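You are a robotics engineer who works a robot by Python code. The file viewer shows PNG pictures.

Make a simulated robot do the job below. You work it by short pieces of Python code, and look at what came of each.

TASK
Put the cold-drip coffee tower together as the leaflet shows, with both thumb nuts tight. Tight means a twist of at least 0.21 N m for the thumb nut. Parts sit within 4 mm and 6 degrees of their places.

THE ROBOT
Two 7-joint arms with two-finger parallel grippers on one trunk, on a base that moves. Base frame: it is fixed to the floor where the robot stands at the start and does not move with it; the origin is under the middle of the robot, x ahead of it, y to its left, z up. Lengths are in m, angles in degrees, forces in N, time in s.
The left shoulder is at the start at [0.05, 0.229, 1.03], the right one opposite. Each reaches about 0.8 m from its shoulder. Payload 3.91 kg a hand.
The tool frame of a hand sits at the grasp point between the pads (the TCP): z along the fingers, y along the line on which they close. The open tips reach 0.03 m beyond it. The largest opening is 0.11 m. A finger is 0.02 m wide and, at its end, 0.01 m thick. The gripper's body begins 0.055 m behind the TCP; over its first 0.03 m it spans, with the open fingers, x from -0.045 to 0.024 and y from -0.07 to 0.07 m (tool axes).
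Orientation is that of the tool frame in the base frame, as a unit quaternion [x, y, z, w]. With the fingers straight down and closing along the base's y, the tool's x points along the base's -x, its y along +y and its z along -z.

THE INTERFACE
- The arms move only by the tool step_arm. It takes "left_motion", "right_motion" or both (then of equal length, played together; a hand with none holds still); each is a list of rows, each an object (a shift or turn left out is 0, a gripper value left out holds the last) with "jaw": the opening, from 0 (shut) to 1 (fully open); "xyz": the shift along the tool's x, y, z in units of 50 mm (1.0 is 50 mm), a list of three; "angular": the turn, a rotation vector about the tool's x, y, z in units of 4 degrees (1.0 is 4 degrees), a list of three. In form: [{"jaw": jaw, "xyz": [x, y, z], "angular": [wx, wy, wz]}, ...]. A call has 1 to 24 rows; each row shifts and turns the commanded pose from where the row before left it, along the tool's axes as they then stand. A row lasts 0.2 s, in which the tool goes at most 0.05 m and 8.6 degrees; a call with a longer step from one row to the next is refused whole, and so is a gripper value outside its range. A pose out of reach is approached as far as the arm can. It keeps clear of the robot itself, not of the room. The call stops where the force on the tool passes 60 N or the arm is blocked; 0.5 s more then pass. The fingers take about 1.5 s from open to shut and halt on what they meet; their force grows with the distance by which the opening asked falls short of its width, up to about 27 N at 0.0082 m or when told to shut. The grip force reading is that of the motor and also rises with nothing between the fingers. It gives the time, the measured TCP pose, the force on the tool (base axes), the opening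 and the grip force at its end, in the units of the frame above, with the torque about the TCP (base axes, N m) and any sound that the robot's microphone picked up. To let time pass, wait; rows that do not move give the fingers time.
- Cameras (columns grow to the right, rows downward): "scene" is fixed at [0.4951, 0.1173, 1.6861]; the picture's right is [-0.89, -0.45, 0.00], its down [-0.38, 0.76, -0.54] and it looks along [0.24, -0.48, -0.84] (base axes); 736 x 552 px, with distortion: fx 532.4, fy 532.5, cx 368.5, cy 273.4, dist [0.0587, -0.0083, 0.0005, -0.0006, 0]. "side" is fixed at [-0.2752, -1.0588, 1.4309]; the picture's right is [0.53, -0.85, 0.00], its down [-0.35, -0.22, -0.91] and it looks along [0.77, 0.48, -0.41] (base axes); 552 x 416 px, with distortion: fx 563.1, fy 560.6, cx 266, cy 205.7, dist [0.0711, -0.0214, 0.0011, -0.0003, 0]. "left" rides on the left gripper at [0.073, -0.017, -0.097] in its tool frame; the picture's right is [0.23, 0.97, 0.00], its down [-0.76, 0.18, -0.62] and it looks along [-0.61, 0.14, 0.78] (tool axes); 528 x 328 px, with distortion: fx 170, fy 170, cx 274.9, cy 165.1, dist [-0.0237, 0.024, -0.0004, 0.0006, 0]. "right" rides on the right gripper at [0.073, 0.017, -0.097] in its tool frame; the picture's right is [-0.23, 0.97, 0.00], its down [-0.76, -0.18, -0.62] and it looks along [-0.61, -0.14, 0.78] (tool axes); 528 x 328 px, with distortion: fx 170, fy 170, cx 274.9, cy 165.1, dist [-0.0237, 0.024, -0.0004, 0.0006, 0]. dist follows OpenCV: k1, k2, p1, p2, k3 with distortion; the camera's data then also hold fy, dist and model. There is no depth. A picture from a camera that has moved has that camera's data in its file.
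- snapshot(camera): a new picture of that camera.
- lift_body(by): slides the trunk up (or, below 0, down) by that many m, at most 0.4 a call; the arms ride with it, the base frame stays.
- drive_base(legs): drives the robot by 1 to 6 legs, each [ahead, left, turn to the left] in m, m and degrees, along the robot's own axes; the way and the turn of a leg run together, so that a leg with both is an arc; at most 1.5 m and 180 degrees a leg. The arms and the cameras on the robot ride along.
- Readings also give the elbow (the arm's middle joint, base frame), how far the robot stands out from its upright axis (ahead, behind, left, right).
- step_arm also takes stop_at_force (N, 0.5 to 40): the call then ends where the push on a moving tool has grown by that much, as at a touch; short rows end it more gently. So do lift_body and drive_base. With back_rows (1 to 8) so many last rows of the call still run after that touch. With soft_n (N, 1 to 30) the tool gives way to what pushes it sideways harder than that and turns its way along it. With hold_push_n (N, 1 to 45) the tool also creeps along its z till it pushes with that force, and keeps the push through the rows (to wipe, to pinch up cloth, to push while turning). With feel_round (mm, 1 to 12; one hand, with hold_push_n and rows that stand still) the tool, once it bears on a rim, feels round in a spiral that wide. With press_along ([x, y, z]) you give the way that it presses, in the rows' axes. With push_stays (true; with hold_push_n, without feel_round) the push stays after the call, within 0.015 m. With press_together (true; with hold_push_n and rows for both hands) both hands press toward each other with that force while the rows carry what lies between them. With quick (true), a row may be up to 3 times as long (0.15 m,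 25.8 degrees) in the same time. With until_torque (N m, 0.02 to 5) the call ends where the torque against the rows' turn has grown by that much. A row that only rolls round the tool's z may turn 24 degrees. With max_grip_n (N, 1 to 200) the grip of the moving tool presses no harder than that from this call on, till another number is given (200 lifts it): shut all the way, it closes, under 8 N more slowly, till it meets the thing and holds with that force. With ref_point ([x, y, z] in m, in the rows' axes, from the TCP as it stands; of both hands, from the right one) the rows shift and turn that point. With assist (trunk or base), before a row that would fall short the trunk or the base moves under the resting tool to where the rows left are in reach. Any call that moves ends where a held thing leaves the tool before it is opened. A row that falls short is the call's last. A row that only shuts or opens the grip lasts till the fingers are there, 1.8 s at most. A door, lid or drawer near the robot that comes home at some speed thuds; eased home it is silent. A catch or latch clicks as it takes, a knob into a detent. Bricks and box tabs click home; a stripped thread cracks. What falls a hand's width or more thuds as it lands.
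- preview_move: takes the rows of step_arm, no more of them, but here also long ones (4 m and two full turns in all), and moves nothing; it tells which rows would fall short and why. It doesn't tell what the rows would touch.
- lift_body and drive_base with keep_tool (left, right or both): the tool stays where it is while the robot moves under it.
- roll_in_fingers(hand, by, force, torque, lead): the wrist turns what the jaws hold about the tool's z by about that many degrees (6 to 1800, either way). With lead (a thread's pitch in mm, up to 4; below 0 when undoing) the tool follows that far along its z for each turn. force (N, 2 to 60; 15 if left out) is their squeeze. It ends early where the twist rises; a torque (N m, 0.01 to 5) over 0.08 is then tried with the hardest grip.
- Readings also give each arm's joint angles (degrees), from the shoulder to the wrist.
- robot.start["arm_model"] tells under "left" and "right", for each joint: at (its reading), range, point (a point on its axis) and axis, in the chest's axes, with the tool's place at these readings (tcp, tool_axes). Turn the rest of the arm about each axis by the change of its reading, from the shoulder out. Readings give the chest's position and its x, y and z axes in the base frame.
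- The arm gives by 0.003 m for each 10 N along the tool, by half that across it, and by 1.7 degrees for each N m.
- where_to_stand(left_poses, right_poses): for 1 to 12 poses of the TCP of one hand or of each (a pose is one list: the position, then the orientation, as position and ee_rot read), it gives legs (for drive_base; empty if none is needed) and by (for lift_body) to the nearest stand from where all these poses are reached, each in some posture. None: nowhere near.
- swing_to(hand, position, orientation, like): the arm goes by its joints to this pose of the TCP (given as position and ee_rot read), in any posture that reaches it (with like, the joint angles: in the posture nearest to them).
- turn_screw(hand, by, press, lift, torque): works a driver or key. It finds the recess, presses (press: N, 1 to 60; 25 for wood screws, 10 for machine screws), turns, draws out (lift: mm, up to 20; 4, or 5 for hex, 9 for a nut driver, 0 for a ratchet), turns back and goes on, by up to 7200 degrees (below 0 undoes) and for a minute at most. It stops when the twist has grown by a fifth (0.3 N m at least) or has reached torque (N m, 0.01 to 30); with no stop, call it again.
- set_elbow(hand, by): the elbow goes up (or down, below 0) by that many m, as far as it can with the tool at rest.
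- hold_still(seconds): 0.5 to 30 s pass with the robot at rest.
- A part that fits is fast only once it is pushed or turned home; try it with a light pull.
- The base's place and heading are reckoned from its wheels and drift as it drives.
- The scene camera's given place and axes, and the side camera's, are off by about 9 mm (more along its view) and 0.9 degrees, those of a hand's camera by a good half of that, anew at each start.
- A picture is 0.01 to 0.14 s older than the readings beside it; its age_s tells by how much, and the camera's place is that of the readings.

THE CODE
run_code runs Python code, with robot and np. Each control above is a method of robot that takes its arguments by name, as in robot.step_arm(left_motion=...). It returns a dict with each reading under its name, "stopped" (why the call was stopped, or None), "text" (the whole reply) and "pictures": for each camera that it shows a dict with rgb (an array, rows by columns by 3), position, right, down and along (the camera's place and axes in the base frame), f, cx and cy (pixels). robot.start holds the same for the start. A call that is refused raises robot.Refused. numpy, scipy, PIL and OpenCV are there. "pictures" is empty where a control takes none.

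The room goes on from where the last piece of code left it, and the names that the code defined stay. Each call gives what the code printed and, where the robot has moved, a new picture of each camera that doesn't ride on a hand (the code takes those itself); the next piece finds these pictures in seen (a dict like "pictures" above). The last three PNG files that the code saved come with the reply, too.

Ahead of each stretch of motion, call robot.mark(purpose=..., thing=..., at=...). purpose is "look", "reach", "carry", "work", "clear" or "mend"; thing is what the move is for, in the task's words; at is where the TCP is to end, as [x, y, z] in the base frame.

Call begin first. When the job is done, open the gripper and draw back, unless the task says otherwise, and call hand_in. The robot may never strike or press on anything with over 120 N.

Request:
begin()

```text
The code runs in /workdir/runs/start0.
time_s: 0.0
left_position: [0.4612, -0.0003, 1.0547]
left_ee_rot: [0.0, 1.0, 0.0, 0.0]
left_force: [0.0, 0.1, 0.6]
left_ft_torque: [-0.03, 0.05, 0.01]
left_gripper_width: 0.1102
left_gripper_force: 0.0
left_joint angles: [110.2, 8.2, -78.3, 71.8, -74.6, 109.4, -111.7]
left_elbow: [0.339, 0.2565, 1.1407]
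right_position: [0.3774, -0.3053, 1.0945]
right_ee_rot: [0.0, 1.0, 0.0, 0.0]
right_force: [-0.4, -0.7, 0.5]
right_ft_torque: [-0.03, -0.02, -0.01]
right_gripper_width: 0.1099
right_gripper_force: 0.0
right_joint angles: [-14.3, 131.9, 37.1, 100.3, -46.8, 96.7, -147.7]
right_elbow: [0.1196, -0.4519, 1.2359]
trunk travel left (down, up): [-0.25, 0.253]
robot x, y, heading: [-0.0003, -0.0015, -0.0]
stands out: [0.506, 0.295, 0.32, 0.526]
chest position: [-0.0005, 0.0008, 1.0295]
chest axes: [[1.0, 0.0, 0.0], [0.0, 1.0, 0.0], [0.0, 0.0, 1.0]]
at 0 s; pictures: scene, side
```

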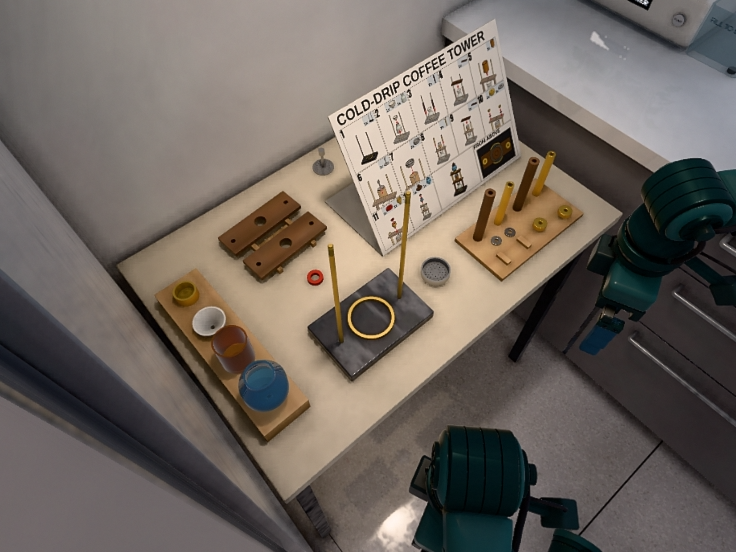

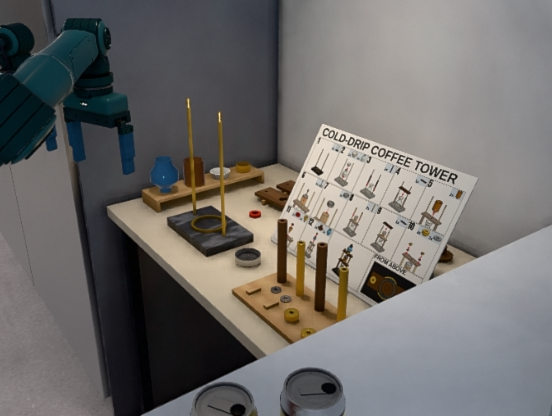

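```python
import cv2, json
from PIL import Image
print(robot.start.keys())
for k,v in robot.start.items():
    if k not in('pictures','text'): print(k,v)
P={}
for c in ['scene','side','left','right']:
    r=robot.snapshot(camera=c)
    p=r['pictures'][c]; P[c]=p
    print(c,{k:v for k,v in p.items() if k!='rgb'})
    Image.fromarray(p['rgb']).save(f'{c}0.png')
def crop(p,x0,y0,x1,y1,s,name):
    a=p['rgb'] if isinstance(p,dict) else p
    im=cv2.resize(a[y0:y1,x0:x1],None,fx=s,fy=s,interpolation=cv2.INTER_CUBIC)
    Image.fromarray(im).save(name)
crop(P['scene'],320,10,540,260,5,'a.png')
crop(P['side'],270,110,490,320,5,'b.png')
```

```text
dict_keys(['stopped', 'text', 'time_s', 'left_position', 'left_ee_rot', 'left_force', 'left_ft_torque', 'left_gripper_width', 'left_gripper_force', 'left_joint angles', 'left_elbow', 'right_position', 'right_ee_rot', 'right_force', 'right_ft_torque', 'right_gripper_width', 'right_gripper_force', 'right_joint angles', 'right_elbow', 'trunk travel left (down, up)', 'robot x, y, heading', 'stands out', 'chest position', 'chest axes', 'pictures', 'arm_model'])
stopped None
time_s 0.0
left_position [0.4612, -0.0003, 1.0547]
left_ee_rot [0.0, 1.0, 0.0, 0.0]
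left_force [0.0, 0.1, 0.6]
left_ft_torque [-0.03, 0.05, 0.01]
left_gripper_width 0.1102
left_gripper_force 0.0
left_joint angles [110.2, 8.2, -78.3, 71.8, -74.6, 109.4, -111.7]
left_elbow [0.339, 0.2565, 1.1407]
right_position [0.3774, -0.3053, 1.0945]
right_ee_rot [0.0, 1.0, 0.0, 0.0]
right_force [-0.4, -0.7, 0.5]
right_ft_torque [-0.03, -0.02, -0.01]
right_gripper_width 0.1099
right_gripper_force 0.0
right_joint angles [-14.3, 131.9, 37.1, 100.3, -46.8, 96.7, -147.7]
right_elbow [0.1196, -0.4519, 1.2359]
trunk travel left (down, up) [-0.25, 0.253]
robot x, y, heading [-0.0003, -0.0015, -0.0]
stands out [0.506, 0.295, 0.32, 0.526]
chest position [-0.0005, 0.0008, 1.0295]
chest axes [[1.0, 0.0, 0.0], [0.0, 1.0, 0.0], [0.0, 0.0, 1.0]]
arm_model {'left': {'at': [110.17, 8.23, -78.34, 71.79, -74.64, 109.44, -111.72], 'range': [[-66.0, 170.0], [-23.0, 147.0], [-147.0, 147.0], [2.0, 144.0], [-164.0, 164.0], [-115.0, 115.0], [-172.0, 172.0]], 'point': [[0.05, 0.1646, 0.0], [0.05, 0.229, 0.0], [0.1364, 0.2423, 0.0317], [0.3392, 0.254, 0.1106], [0.39, 0.1787, 0.1475], [0.4612, -0.0001, 0.2154], [0.4612, -0.0001, 0.1604]], 'axis': [[0.0, -1.0, 0.0], [-0.3448, 0.0, 0.9387], [-0.929, -0.1431, -0.3413], [0.3649, -0.2001, -0.9093], [-0.349, 0.876, -0.3328], [0.929, 0.3701, 0.0], [0.0, 0.0, 1.0]], 'slides': [False, False, False, False, False, False, False], 'tcp': [0.4612, -0.0001, 0.0254], 'tool_axes': [[-1.0, 0.0, 0.0], [0.0, 1.0, 0.0], [0.0, 0.0, -1.0]]}, 'right': {'at': [-14.32, 131.92, 37.09, 100.34, -46.83, 96.73, -147.74], 'range': [[-66.0, 170.0], [-23.0, 147.0], [-147.0, 147.0], [2.0, 144.0], [-164.0, 164.0], [-115.0, 115.0], [-172.0, 172.0]], 'point': [[0.05, -0.1646, 0.0], [0.05, -0.229, 0.0], [0.0654, -0.2982, 0.0602], [0.1189, -0.4516, 0.2054], [0.206, -0.4139, 0.2303], [0.3773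, -0.3058, 0.2543], [0.3773, -0.3058, 0.1993]], 'axis': [[0.0, -1.0, 0.0], [-0.9689, 0.0, 0.2474], [0.1653, -0.744, 0.6474], [-0.4376, 0.5329, 0.7242], [0.8399, 0.5299, 0.1175], [-0.5336, 0.8457, -0.0001], [0.0003, 0.0, -1.0]], 'slides': [False, False, False, False, False, False, False], 'tcp': [0.3773, -0.3058, 0.0643], 'tool_axes': [[-1.0, 0.0001, -0.0003], [0.0001, 1.0, 0.0], [0.0003, 0.0, -1.0]]}}
scene {'position': array([0.4951, 0.1173, 1.6861]), 'right': array([-0.8948, -0.4464,  0.    ]), 'down': array([-0.377 ,  0.7557, -0.5355]), 'along': array([ 0.239 , -0.4792, -0.8445]), 'f': 532.4, 'cx': 368.5, 'cy': 273.4, 'fy': 532.5, 'dist': array([ 0.0587, -0.0083,  0.0005, -0.0006,  0.    ]), 'model': 'radial', 'age_s': 0.073}
side {'position': array([-0.2752, -1.0588,  1.4309]), 'right': array([ 0.5252, -0.851 ,  0.    ]), 'down': array([-0.3527, -0.2177, -0.9101]), 'along': array([ 0.7744,  0.478 , -0.4145]), 'f': 563.1, 'cx': 266.0, 'cy': 205.7, 'fy': 560.6, 'dist': array([ 0.0711, -0.0214,  0.0011, -0.0003,  0.    ]), 'model': 'radial', 'age_s': 0.064}
left {'position': array([ 0.3878, -0.018 ,  1.1527]), 'right': array([-2.272e-01,  9.738e-01, -4.000e-04]), 'down': array([0.7609, 0.1777, 0.624 ]), 'along': array([ 0.6078,  0.1414, -0.7814]), 'f': 170.0, 'cx': 274.9, 'cy': 165.1, 'fy': 170.0, 'dist': array([-0.0237,  0.024 , -0.0004,  0.0006,  0.    ]), 'model': 'radial', 'age_s': 0.069}
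right {'position': array([ 0.3036, -0.2896,  1.1916]), 'right': array([2.258e-01, 9.741e-01, 8.000e-04]), 'down': array([ 0.7615, -0.1771,  0.6234]), 'along': array([ 0.6075, -0.1403, -0.7819]), 'f': 170.0, 'cx': 274.9, 'cy': 165.1, 'fy': 170.0, 'dist': array([-0.0237,  0.024 , -0.0004,  0.0006,  0.    ]), 'model': 'radial', 'age_s': 0.085}
at 0 s; pictures: right0.png, a.png, b.png
```

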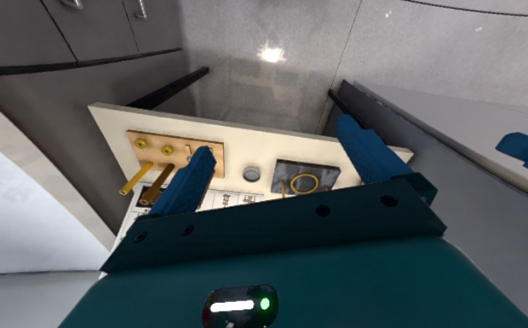

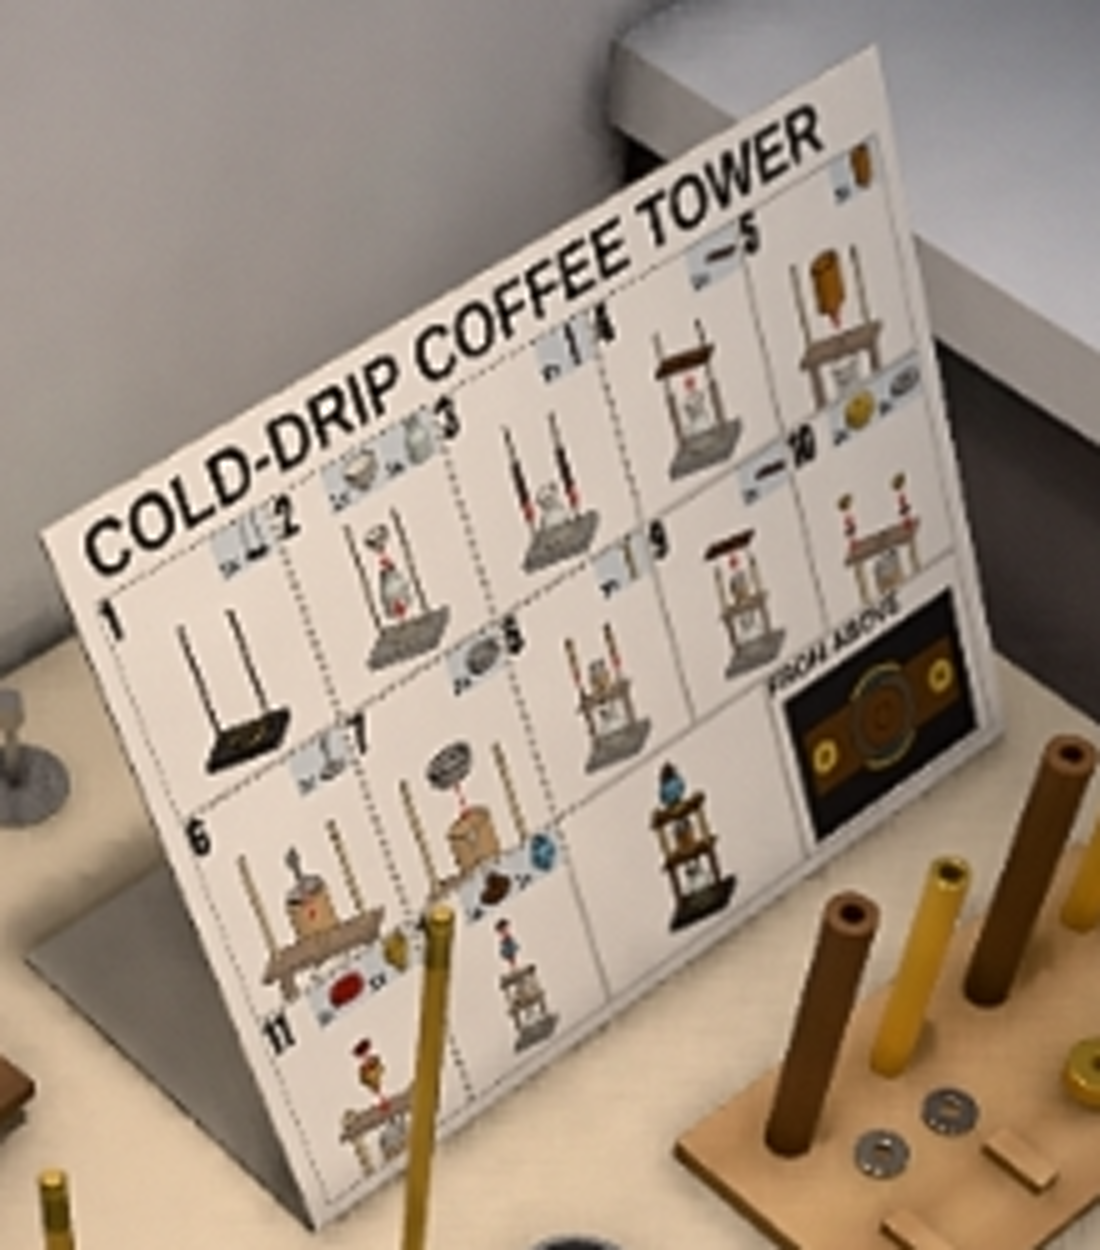

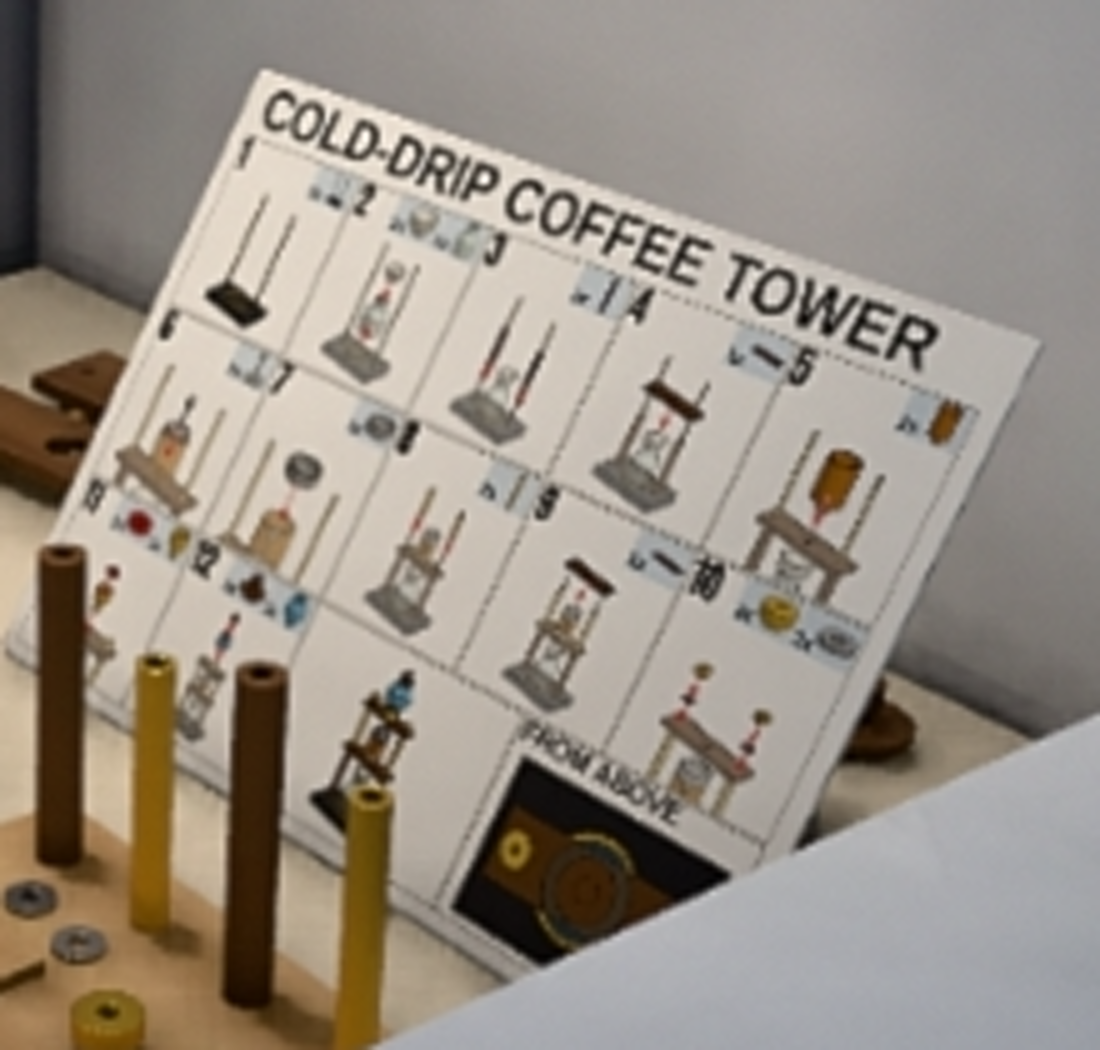

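```python
def avg(c,n=8):
    acc=None
    for i in range(n):
        p=robot.snapshot(camera=c)['pictures'][c]
        acc=p['rgb'].astype(np.float32) if acc is None else acc+p['rgb']
    p=dict(p); p['f32']=acc/n; p['rgb']=np.clip(acc/n+.5,0,255).astype(np.uint8)
    return p
for c in ['scene','side','left','right']: P[c]=avg(c,12)
def crop(p,x0,y0,x1,y1,s,name,gain=1.0,grid=0):
    a=p['rgb'] if isinstance(p,dict) else p
    im=cv2.resize(a[y0:y1,x0:x1],None,fx=s,fy=s,interpolation=cv2.INTER_LANCZOS4)
    if gain!=1: im=np.clip(255*(im/255.)**(1/gain),0,255).astype(np.uint8)
    if grid:
        im=im.copy()
        for x in range((x0//grid+1)*grid,x1,grid):
            X=int((x-x0+.5)*s); cv2.line(im,(X,0),(X,8),(0,255,0),1); cv2.putText(im,str(x),(X+2,20),0,.4,(0,255,0),1)
        for y in range((y0//grid+1)*grid,y1,grid):
            Y=int((y-y0+.5)*s); cv2.line(im,(0,Y),(8,Y),(0,255,0),1); cv2.putText(im,str(y),(10,Y+4),0,.4,(0,255,0),1)
    Image.fromarray(im).save(name)
crop(P['scene'],140,180,350,450,5,'a.png',1.3,20)
crop(P['scene'],290,130,600,390,4,'b.png',1.3,20)
crop(P['side'],100,80,380,360,4,'c.png',1.3,20)
```

```text
at 0 s; pictures: a.png, b.png, c.png
```

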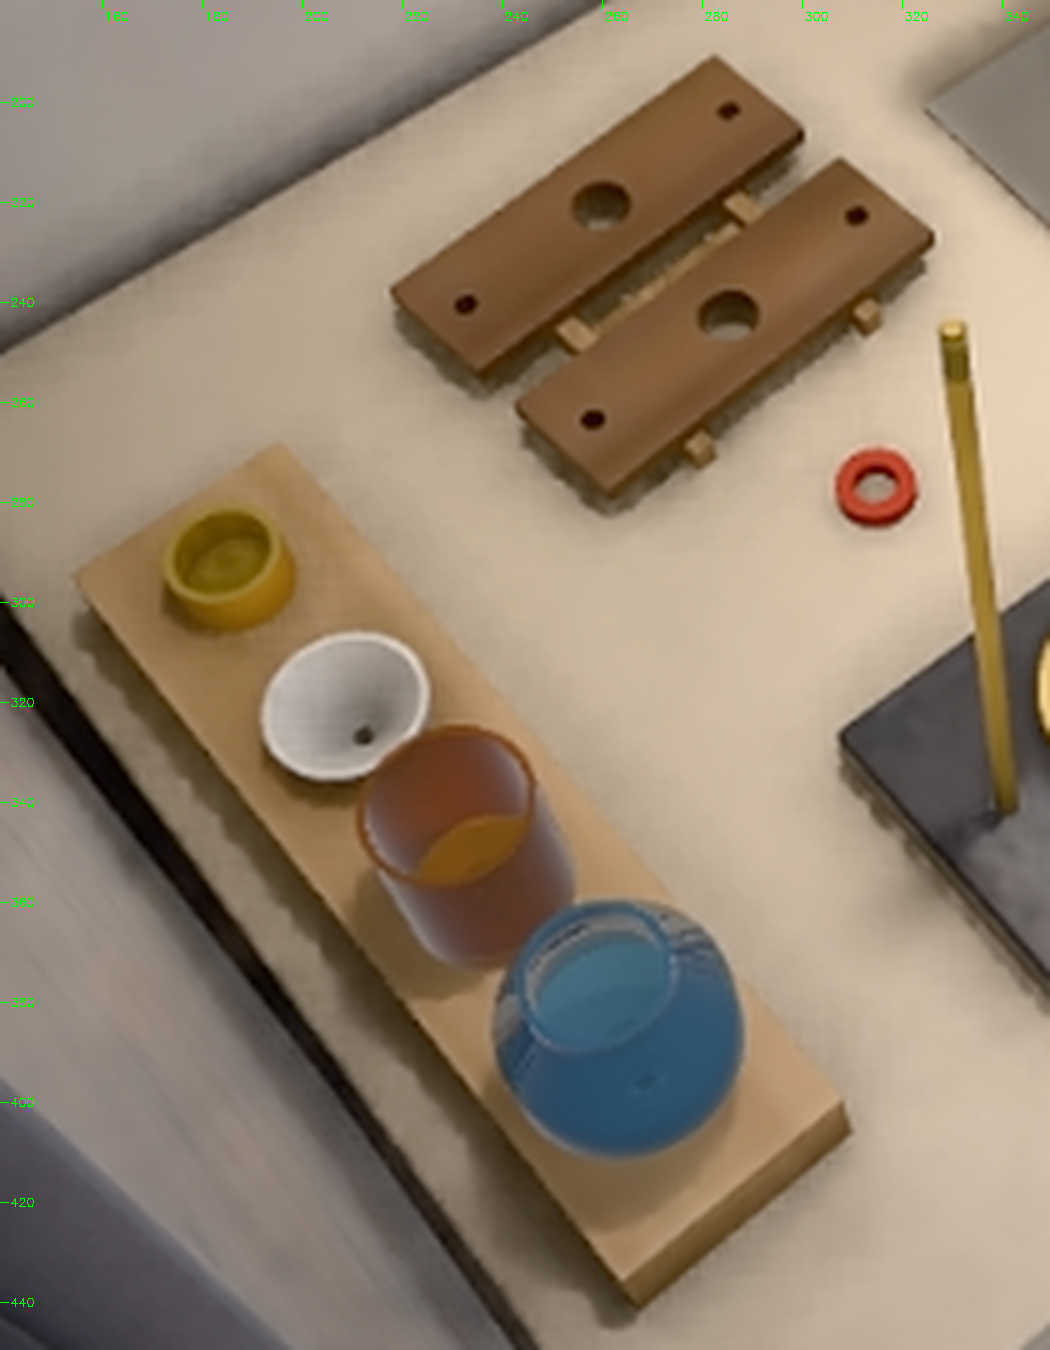

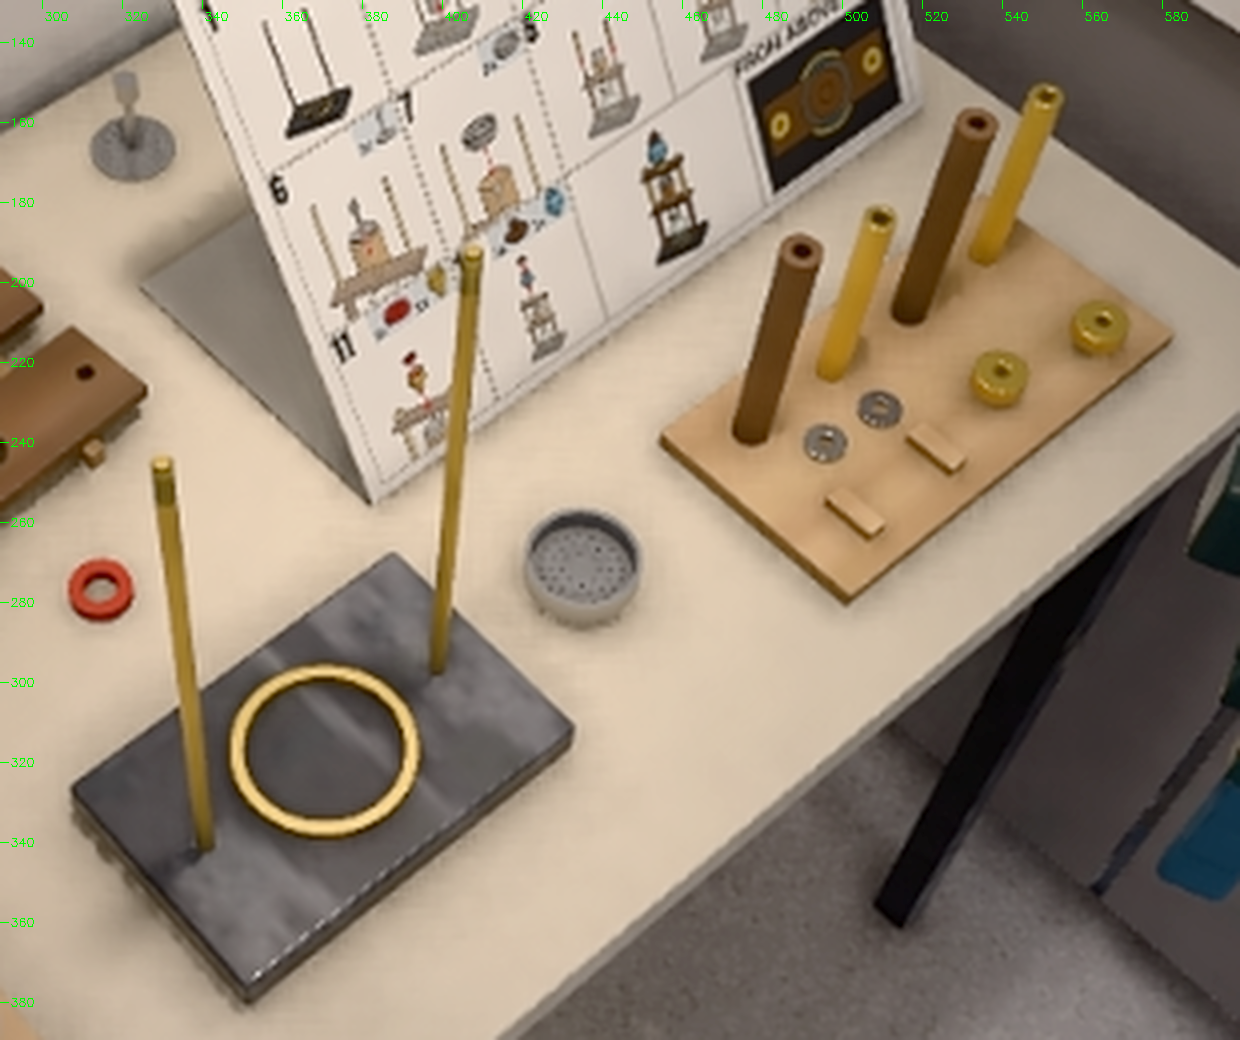

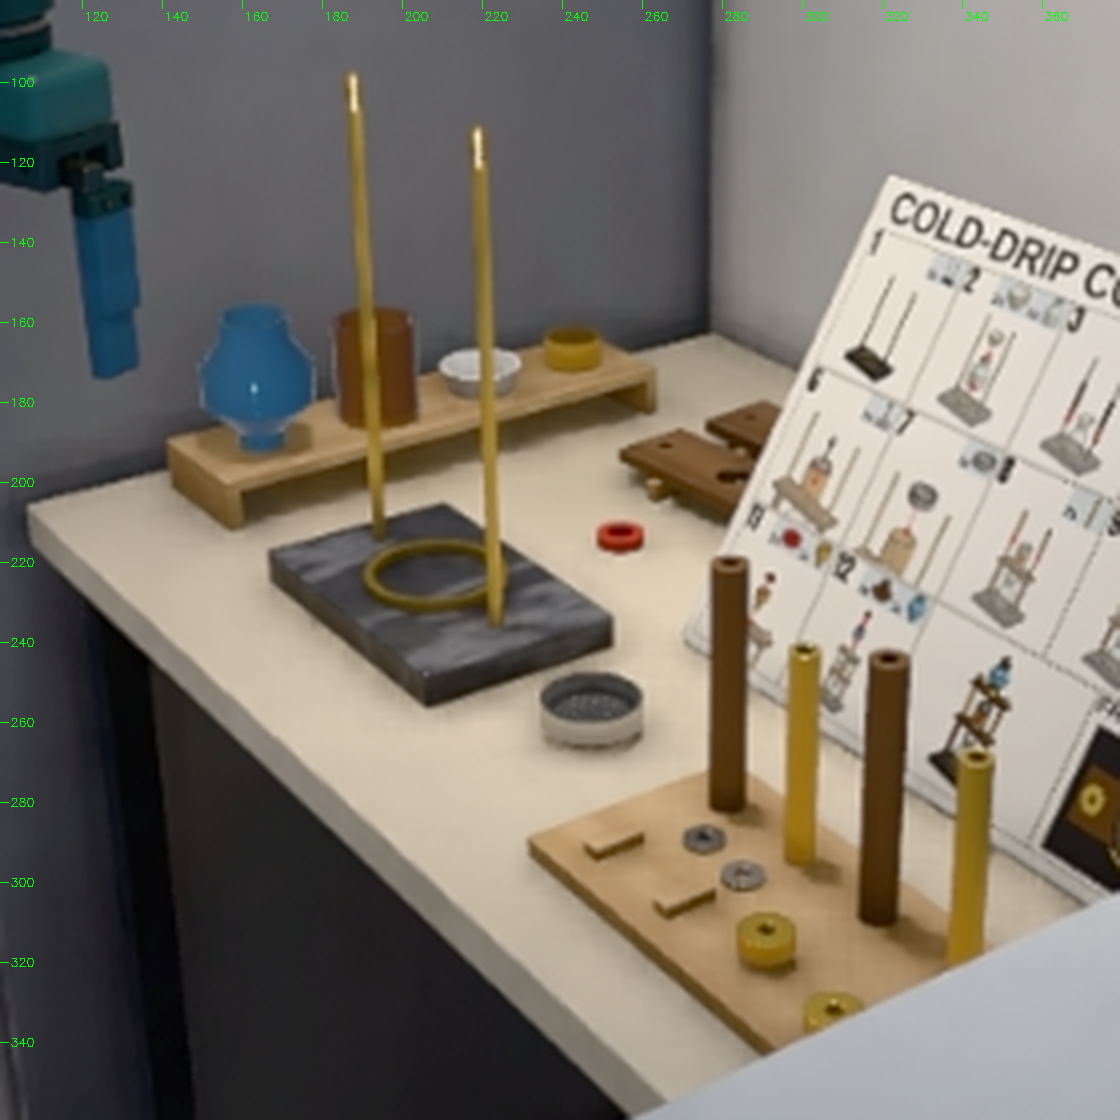

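View /workdir/runs/start0/left0.png

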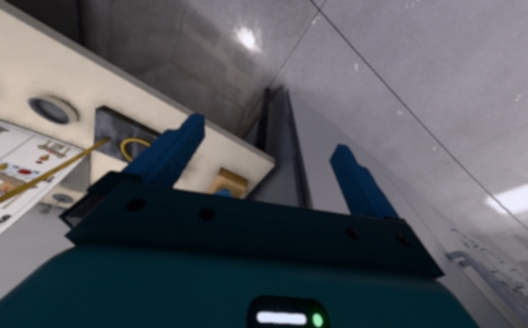

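```python
from scipy.spatial.transform import Rotation as Rot
from scipy.optimize import least_squares
def K(p): return np.array([[p['f'],0,p['cx']],[0,p['fy'],p['cy']],[0,0,1.]])
def RC(p): return np.array([p['right'],p['down'],p['along']],float)
def ray(p,u,v):
    n=cv2.undistortPointsIter(np.array([[[u,v]]],float),K(p),np.array(p['dist'],float),None,None,(3,50,1e-9))[0,0]
    d=RC(p).T@np.array([n[0],n[1],1.]); return np.array(p['position'],float),d/np.linalg.norm(d)
def proj(p,X):
    X=np.atleast_2d(np.array(X,float)); c=(X-p['position'])@RC(p).T
    uv,_=cv2.projectPoints(c,np.zeros(3),np.zeros(3),K(p),np.array(p['dist'],float)); return uv[:,0,:]
def onz(p,u,v,z):
    o,d=ray(p,u,v); return o+d*(z-o[2])/d[2]
def tri(obs):
    A=np.zeros((3,3));b=np.zeros(3);rs=[]
    for p,u,v in obs:
        o,d=ray(p,u,v); M=np.eye(3)-np.outer(d,d); A+=M;b+=M@o; rs.append((o,M))
    X=np.linalg.solve(A,b); return X,[round(float(np.linalg.norm(M@(X-o)))*1000,1) for o,M in rs]
np.set_printoptions(precision=4,suppress=True,linewidth=160)
S,D=P['scene'],P['side']
def cp(x0,y0,s): return lambda X,Y:(x0+(X+.5)/s-.5,y0+(Y+.5)/s-.5)
A=cp(140,180,5);B=cp(290,130,4);C=cp(100,80,4)
pairs={'rodL top':(B(162,464),C(352,75)),'rodR top':(B(472,250),C(478,129)),'rodL bot':(B(205,848),C(378,535)),'rodR bot':(B(438,671),C(496,624)),
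'red':(A(876,483),C(620,531)),'br1':(B(802,251),C(730,563)),'ye1':(B(880,217),C(805,651)),'br2':(B(977,123),C(889,658)),'ye2':(B(1046,97),C(976,757)),
'w1':(B(825,442),C(703,837)),'w2':(B(880,408),C(742,874)),'n1':(B(1002,371),C(766,929)),'n2':(B(1103,321),C(833,1009)),'sieve':(B(583,556),C(591,692)),
'valve':(A(224,556),C(573,338)),'funnel':(A(346,706),C(480,366)),'amber':(A(448,805),C(374,317)),'blue':(A(597,977),C(252,312)),'shelfhole':(A(593,419),C(666,445)),
'basecorner':(B(573,727),C(427,682)),'basecorner2':(B(248,985),C(270,552)),'basec3':(B(394,553),C(612,618)),'basec4':(B(73,791),C(444,504)),'tablecorner':((286,499.5),C(28,509))}
for k,(a,b) in pairs.items(): print(k,*tri([(S,*a),(D,*b)]))
def rect(p,quad,W,H,name):
    M=cv2.getPerspectiveTransform(np.float32(quad),np.float32([[0,0],[W,0],[W,H],[0,H]]))
    im=cv2.warpPerspective(p['rgb'],M,(W,H),flags=cv2.INTER_LANCZOS4); Image.fromarray(im).save(name)
rect(S,[(328,115),(495,18.5),(520.5,157),(382.5,255.5)],1600,1150,'a.png')
rect(D,[(322,123.5),(478.5,177.5),(412,330),(270.5,240)],1600,1150,'b.png')
crop(D,380,200,500,320,8,'c.png',1.3,20)
```

```text
rodL top [ 0.7242 -0.2261  1.115 ] [3.7, 3.7]
rodR top [ 0.6703 -0.3556  1.1144] [2.8, 2.8]
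rodL bot [ 0.7227 -0.2258  0.8214] [3.7, 3.7]
rodR bot [ 0.6684 -0.3562  0.8177] [3.5, 3.5]
red [ 0.8385 -0.3333  0.8042] [3.4, 3.4]
br1 [ 0.5869 -0.5615  0.9441] [2.7, 2.7]
ye1 [ 0.5634 -0.6172  0.9219] [2.1, 2.1]
br2 [ 0.5397 -0.6722  0.9444] [2.3, 2.3]
ye2 [ 0.516  -0.7272  0.9221] [2.2, 2.2]
w1 [ 0.5498 -0.5694  0.8086] [2.3, 2.3]
w2 [ 0.5319 -0.6023  0.8085] [2.3, 2.3]
n1 [ 0.4837 -0.6426  0.8201] [2.2, 2.2]
n2 [ 0.447  -0.6967  0.8204] [2.2, 2.2]
sieve [ 0.6323 -0.447   0.816 ] [3.2, 3.2]
valve [ 1.016  -0.1777  0.852 ] [4.3, 4.3]
funnel [ 0.942  -0.1475  0.8486] [3.5, 3.5]
amber [ 0.8635 -0.116   0.9035] [4.4, 4.4]
blue [ 0.7802 -0.0818  0.9263] [4.2, 4.2]
shelfhole [ 0.9459 -0.3022  0.8195] [3.6, 3.6]
basecorner [ 0.5998 -0.3587  0.8127] [2.3, 2.3]
basecorner2 [ 0.6761 -0.1781  0.8173] [2.7, 2.7]
basec3 [ 0.7152 -0.4076  0.8153] [2.7, 2.7]
basec4 [ 0.7911 -0.2261  0.8164] [3.8, 3.8]
tablecorner [0.6787 0.0376 0.7946] [2.4, 2.4]
at 0 s; pictures: a.png, b.png, c.png
```

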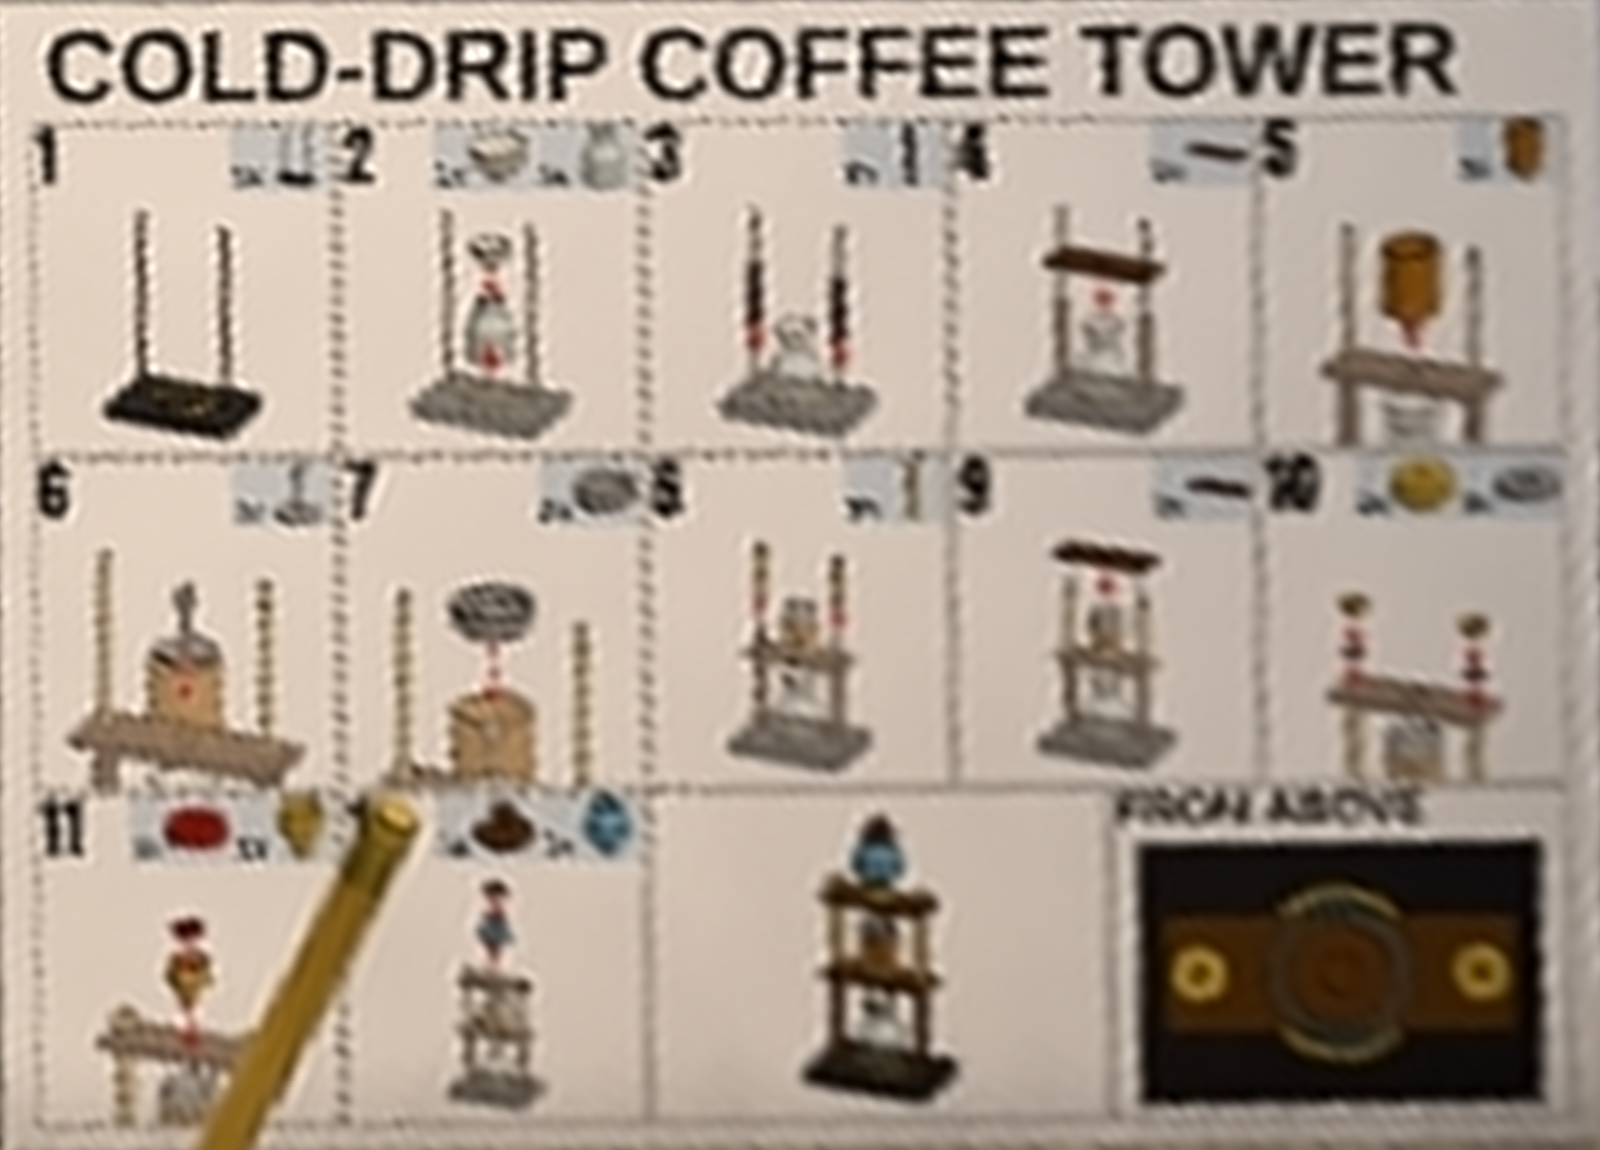

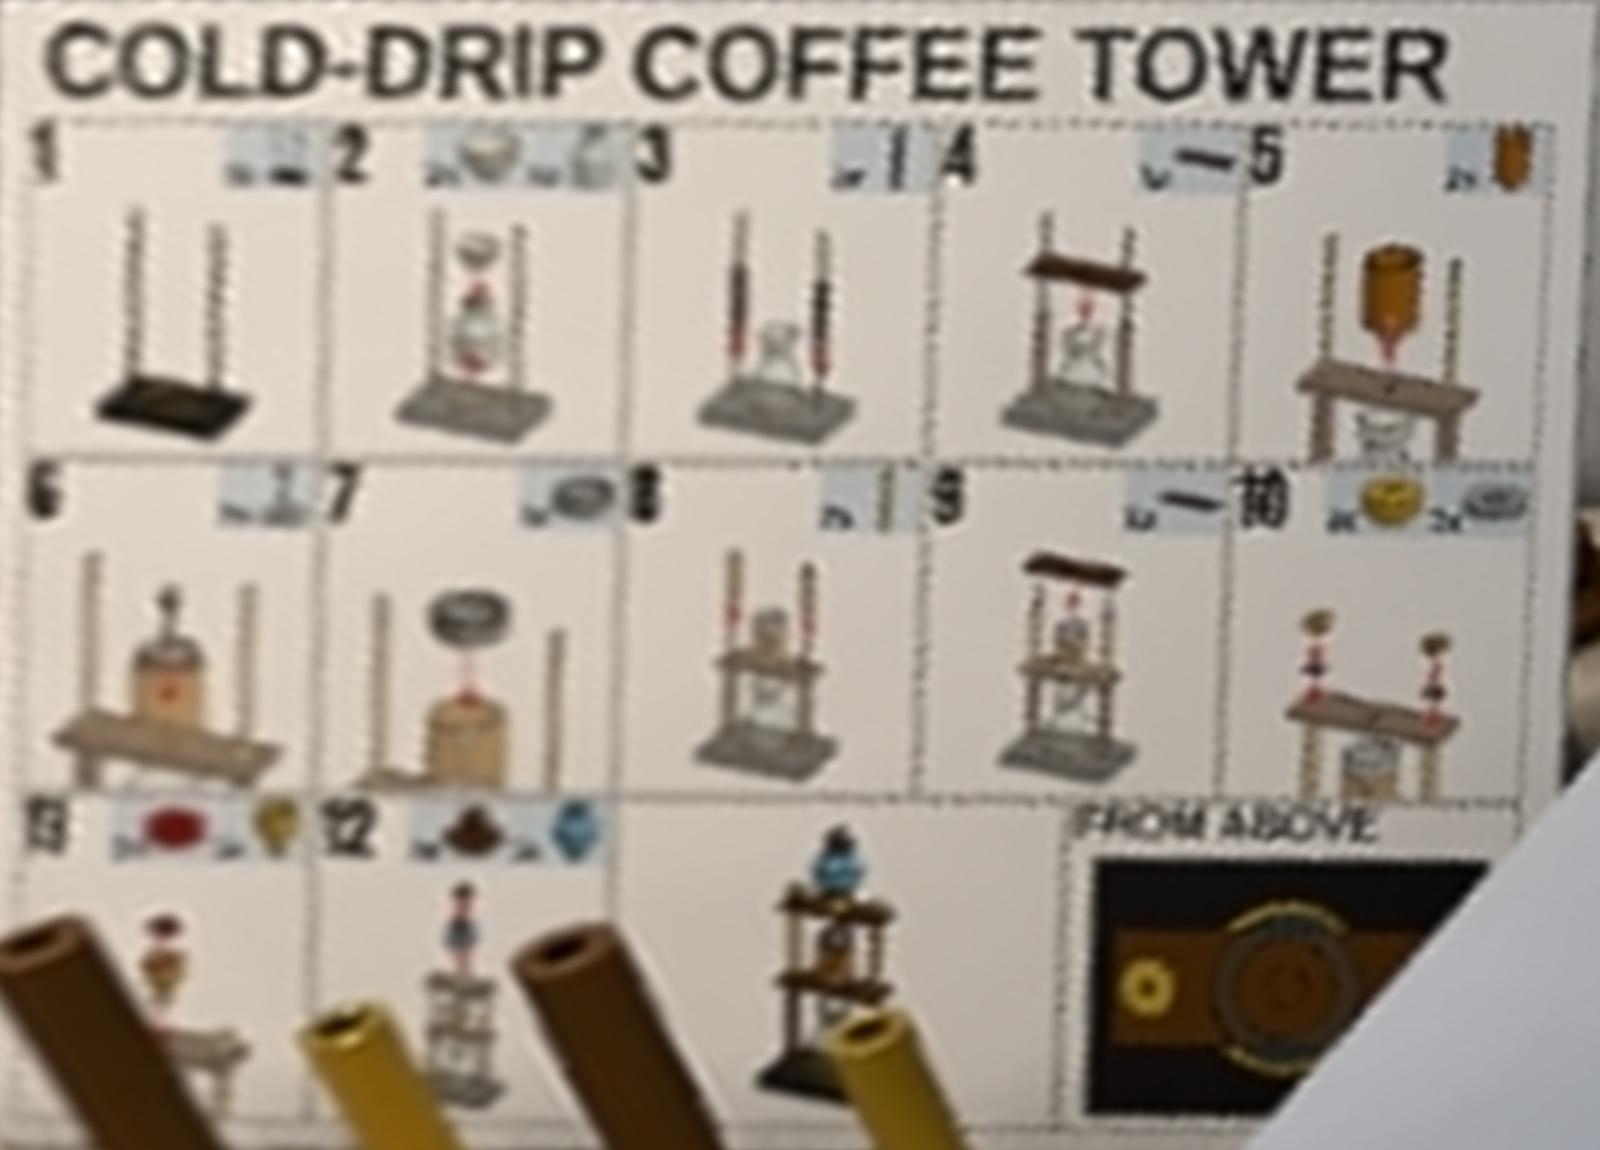

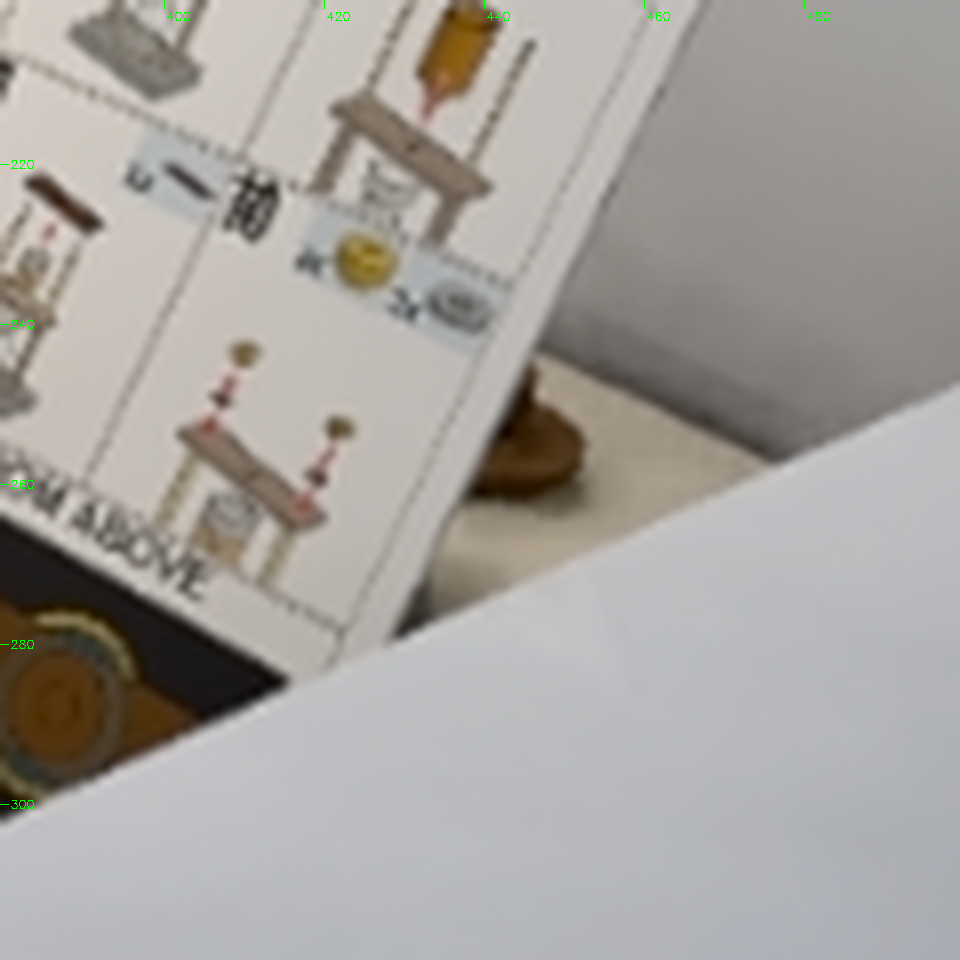

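```python
zt=0.797
for k,uv in {'FL':(286,499.5),'BL':(116,264),'FR':(623,211),'R mid':(519,141),'back mid':(330,140)}.items(): print(k,onz(S,*uv,zt))
print('BL side',onz(D,*C(713,334),zt),'FL side',onz(D,*C(28,509),zt))
print('leaflet')
for a,b in [((328,115),(322,123.5)),((495,18.5),(478.5,177.5)),((382.5,255.5),(270.5,240))]: print(tri([(S,*a),(D,*b)]))
print('leaflet BR',onz(S,520.5,157,zt),'foot back',onz(S,*B(140,288),zt))
print('filter',onz(S,*B(133,149),zt+0.003)); print('lid',onz(D,380+515/8,200+450/8,zt+0.01))
crop(S,420,0,736,420,3,'a.png',1.5,40)
crop(S,0,100,400,552,2.5,'b.png',1.5,40)
crop(D,0,0,552,416,2.5,'c.png',1.5,40)
```

```text
FL [0.6762 0.0392 0.797 ]
BL [ 1.2025 -0.1845  0.797 ]
FR [ 0.3362 -0.7661  0.797 ]
R mid [ 0.5961 -0.8701  0.797 ]
back mid [ 0.9923 -0.6778  0.797 ]
BL side [ 1.2155 -0.1841  0.797 ] FL side [0.6778 0.033  0.797 ]
leaflet
(array([ 0.8799, -0.4976,  1.0587]), [2.5, 2.5])
(array([ 0.717 , -0.886 ,  1.0577]), [2.9, 2.9])
(array([ 0.7427, -0.4407,  0.7964]), [2.5, 2.5])
leaflet BR [ 0.577  -0.8228  0.797 ] foot back [ 0.9134 -0.5091  0.797 ]
filter [ 0.9644 -0.5937  0.8   ]
lid [ 0.8673 -0.8186  0.807 ]
at 0 s; pictures: a.png, b.png, c.png
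```

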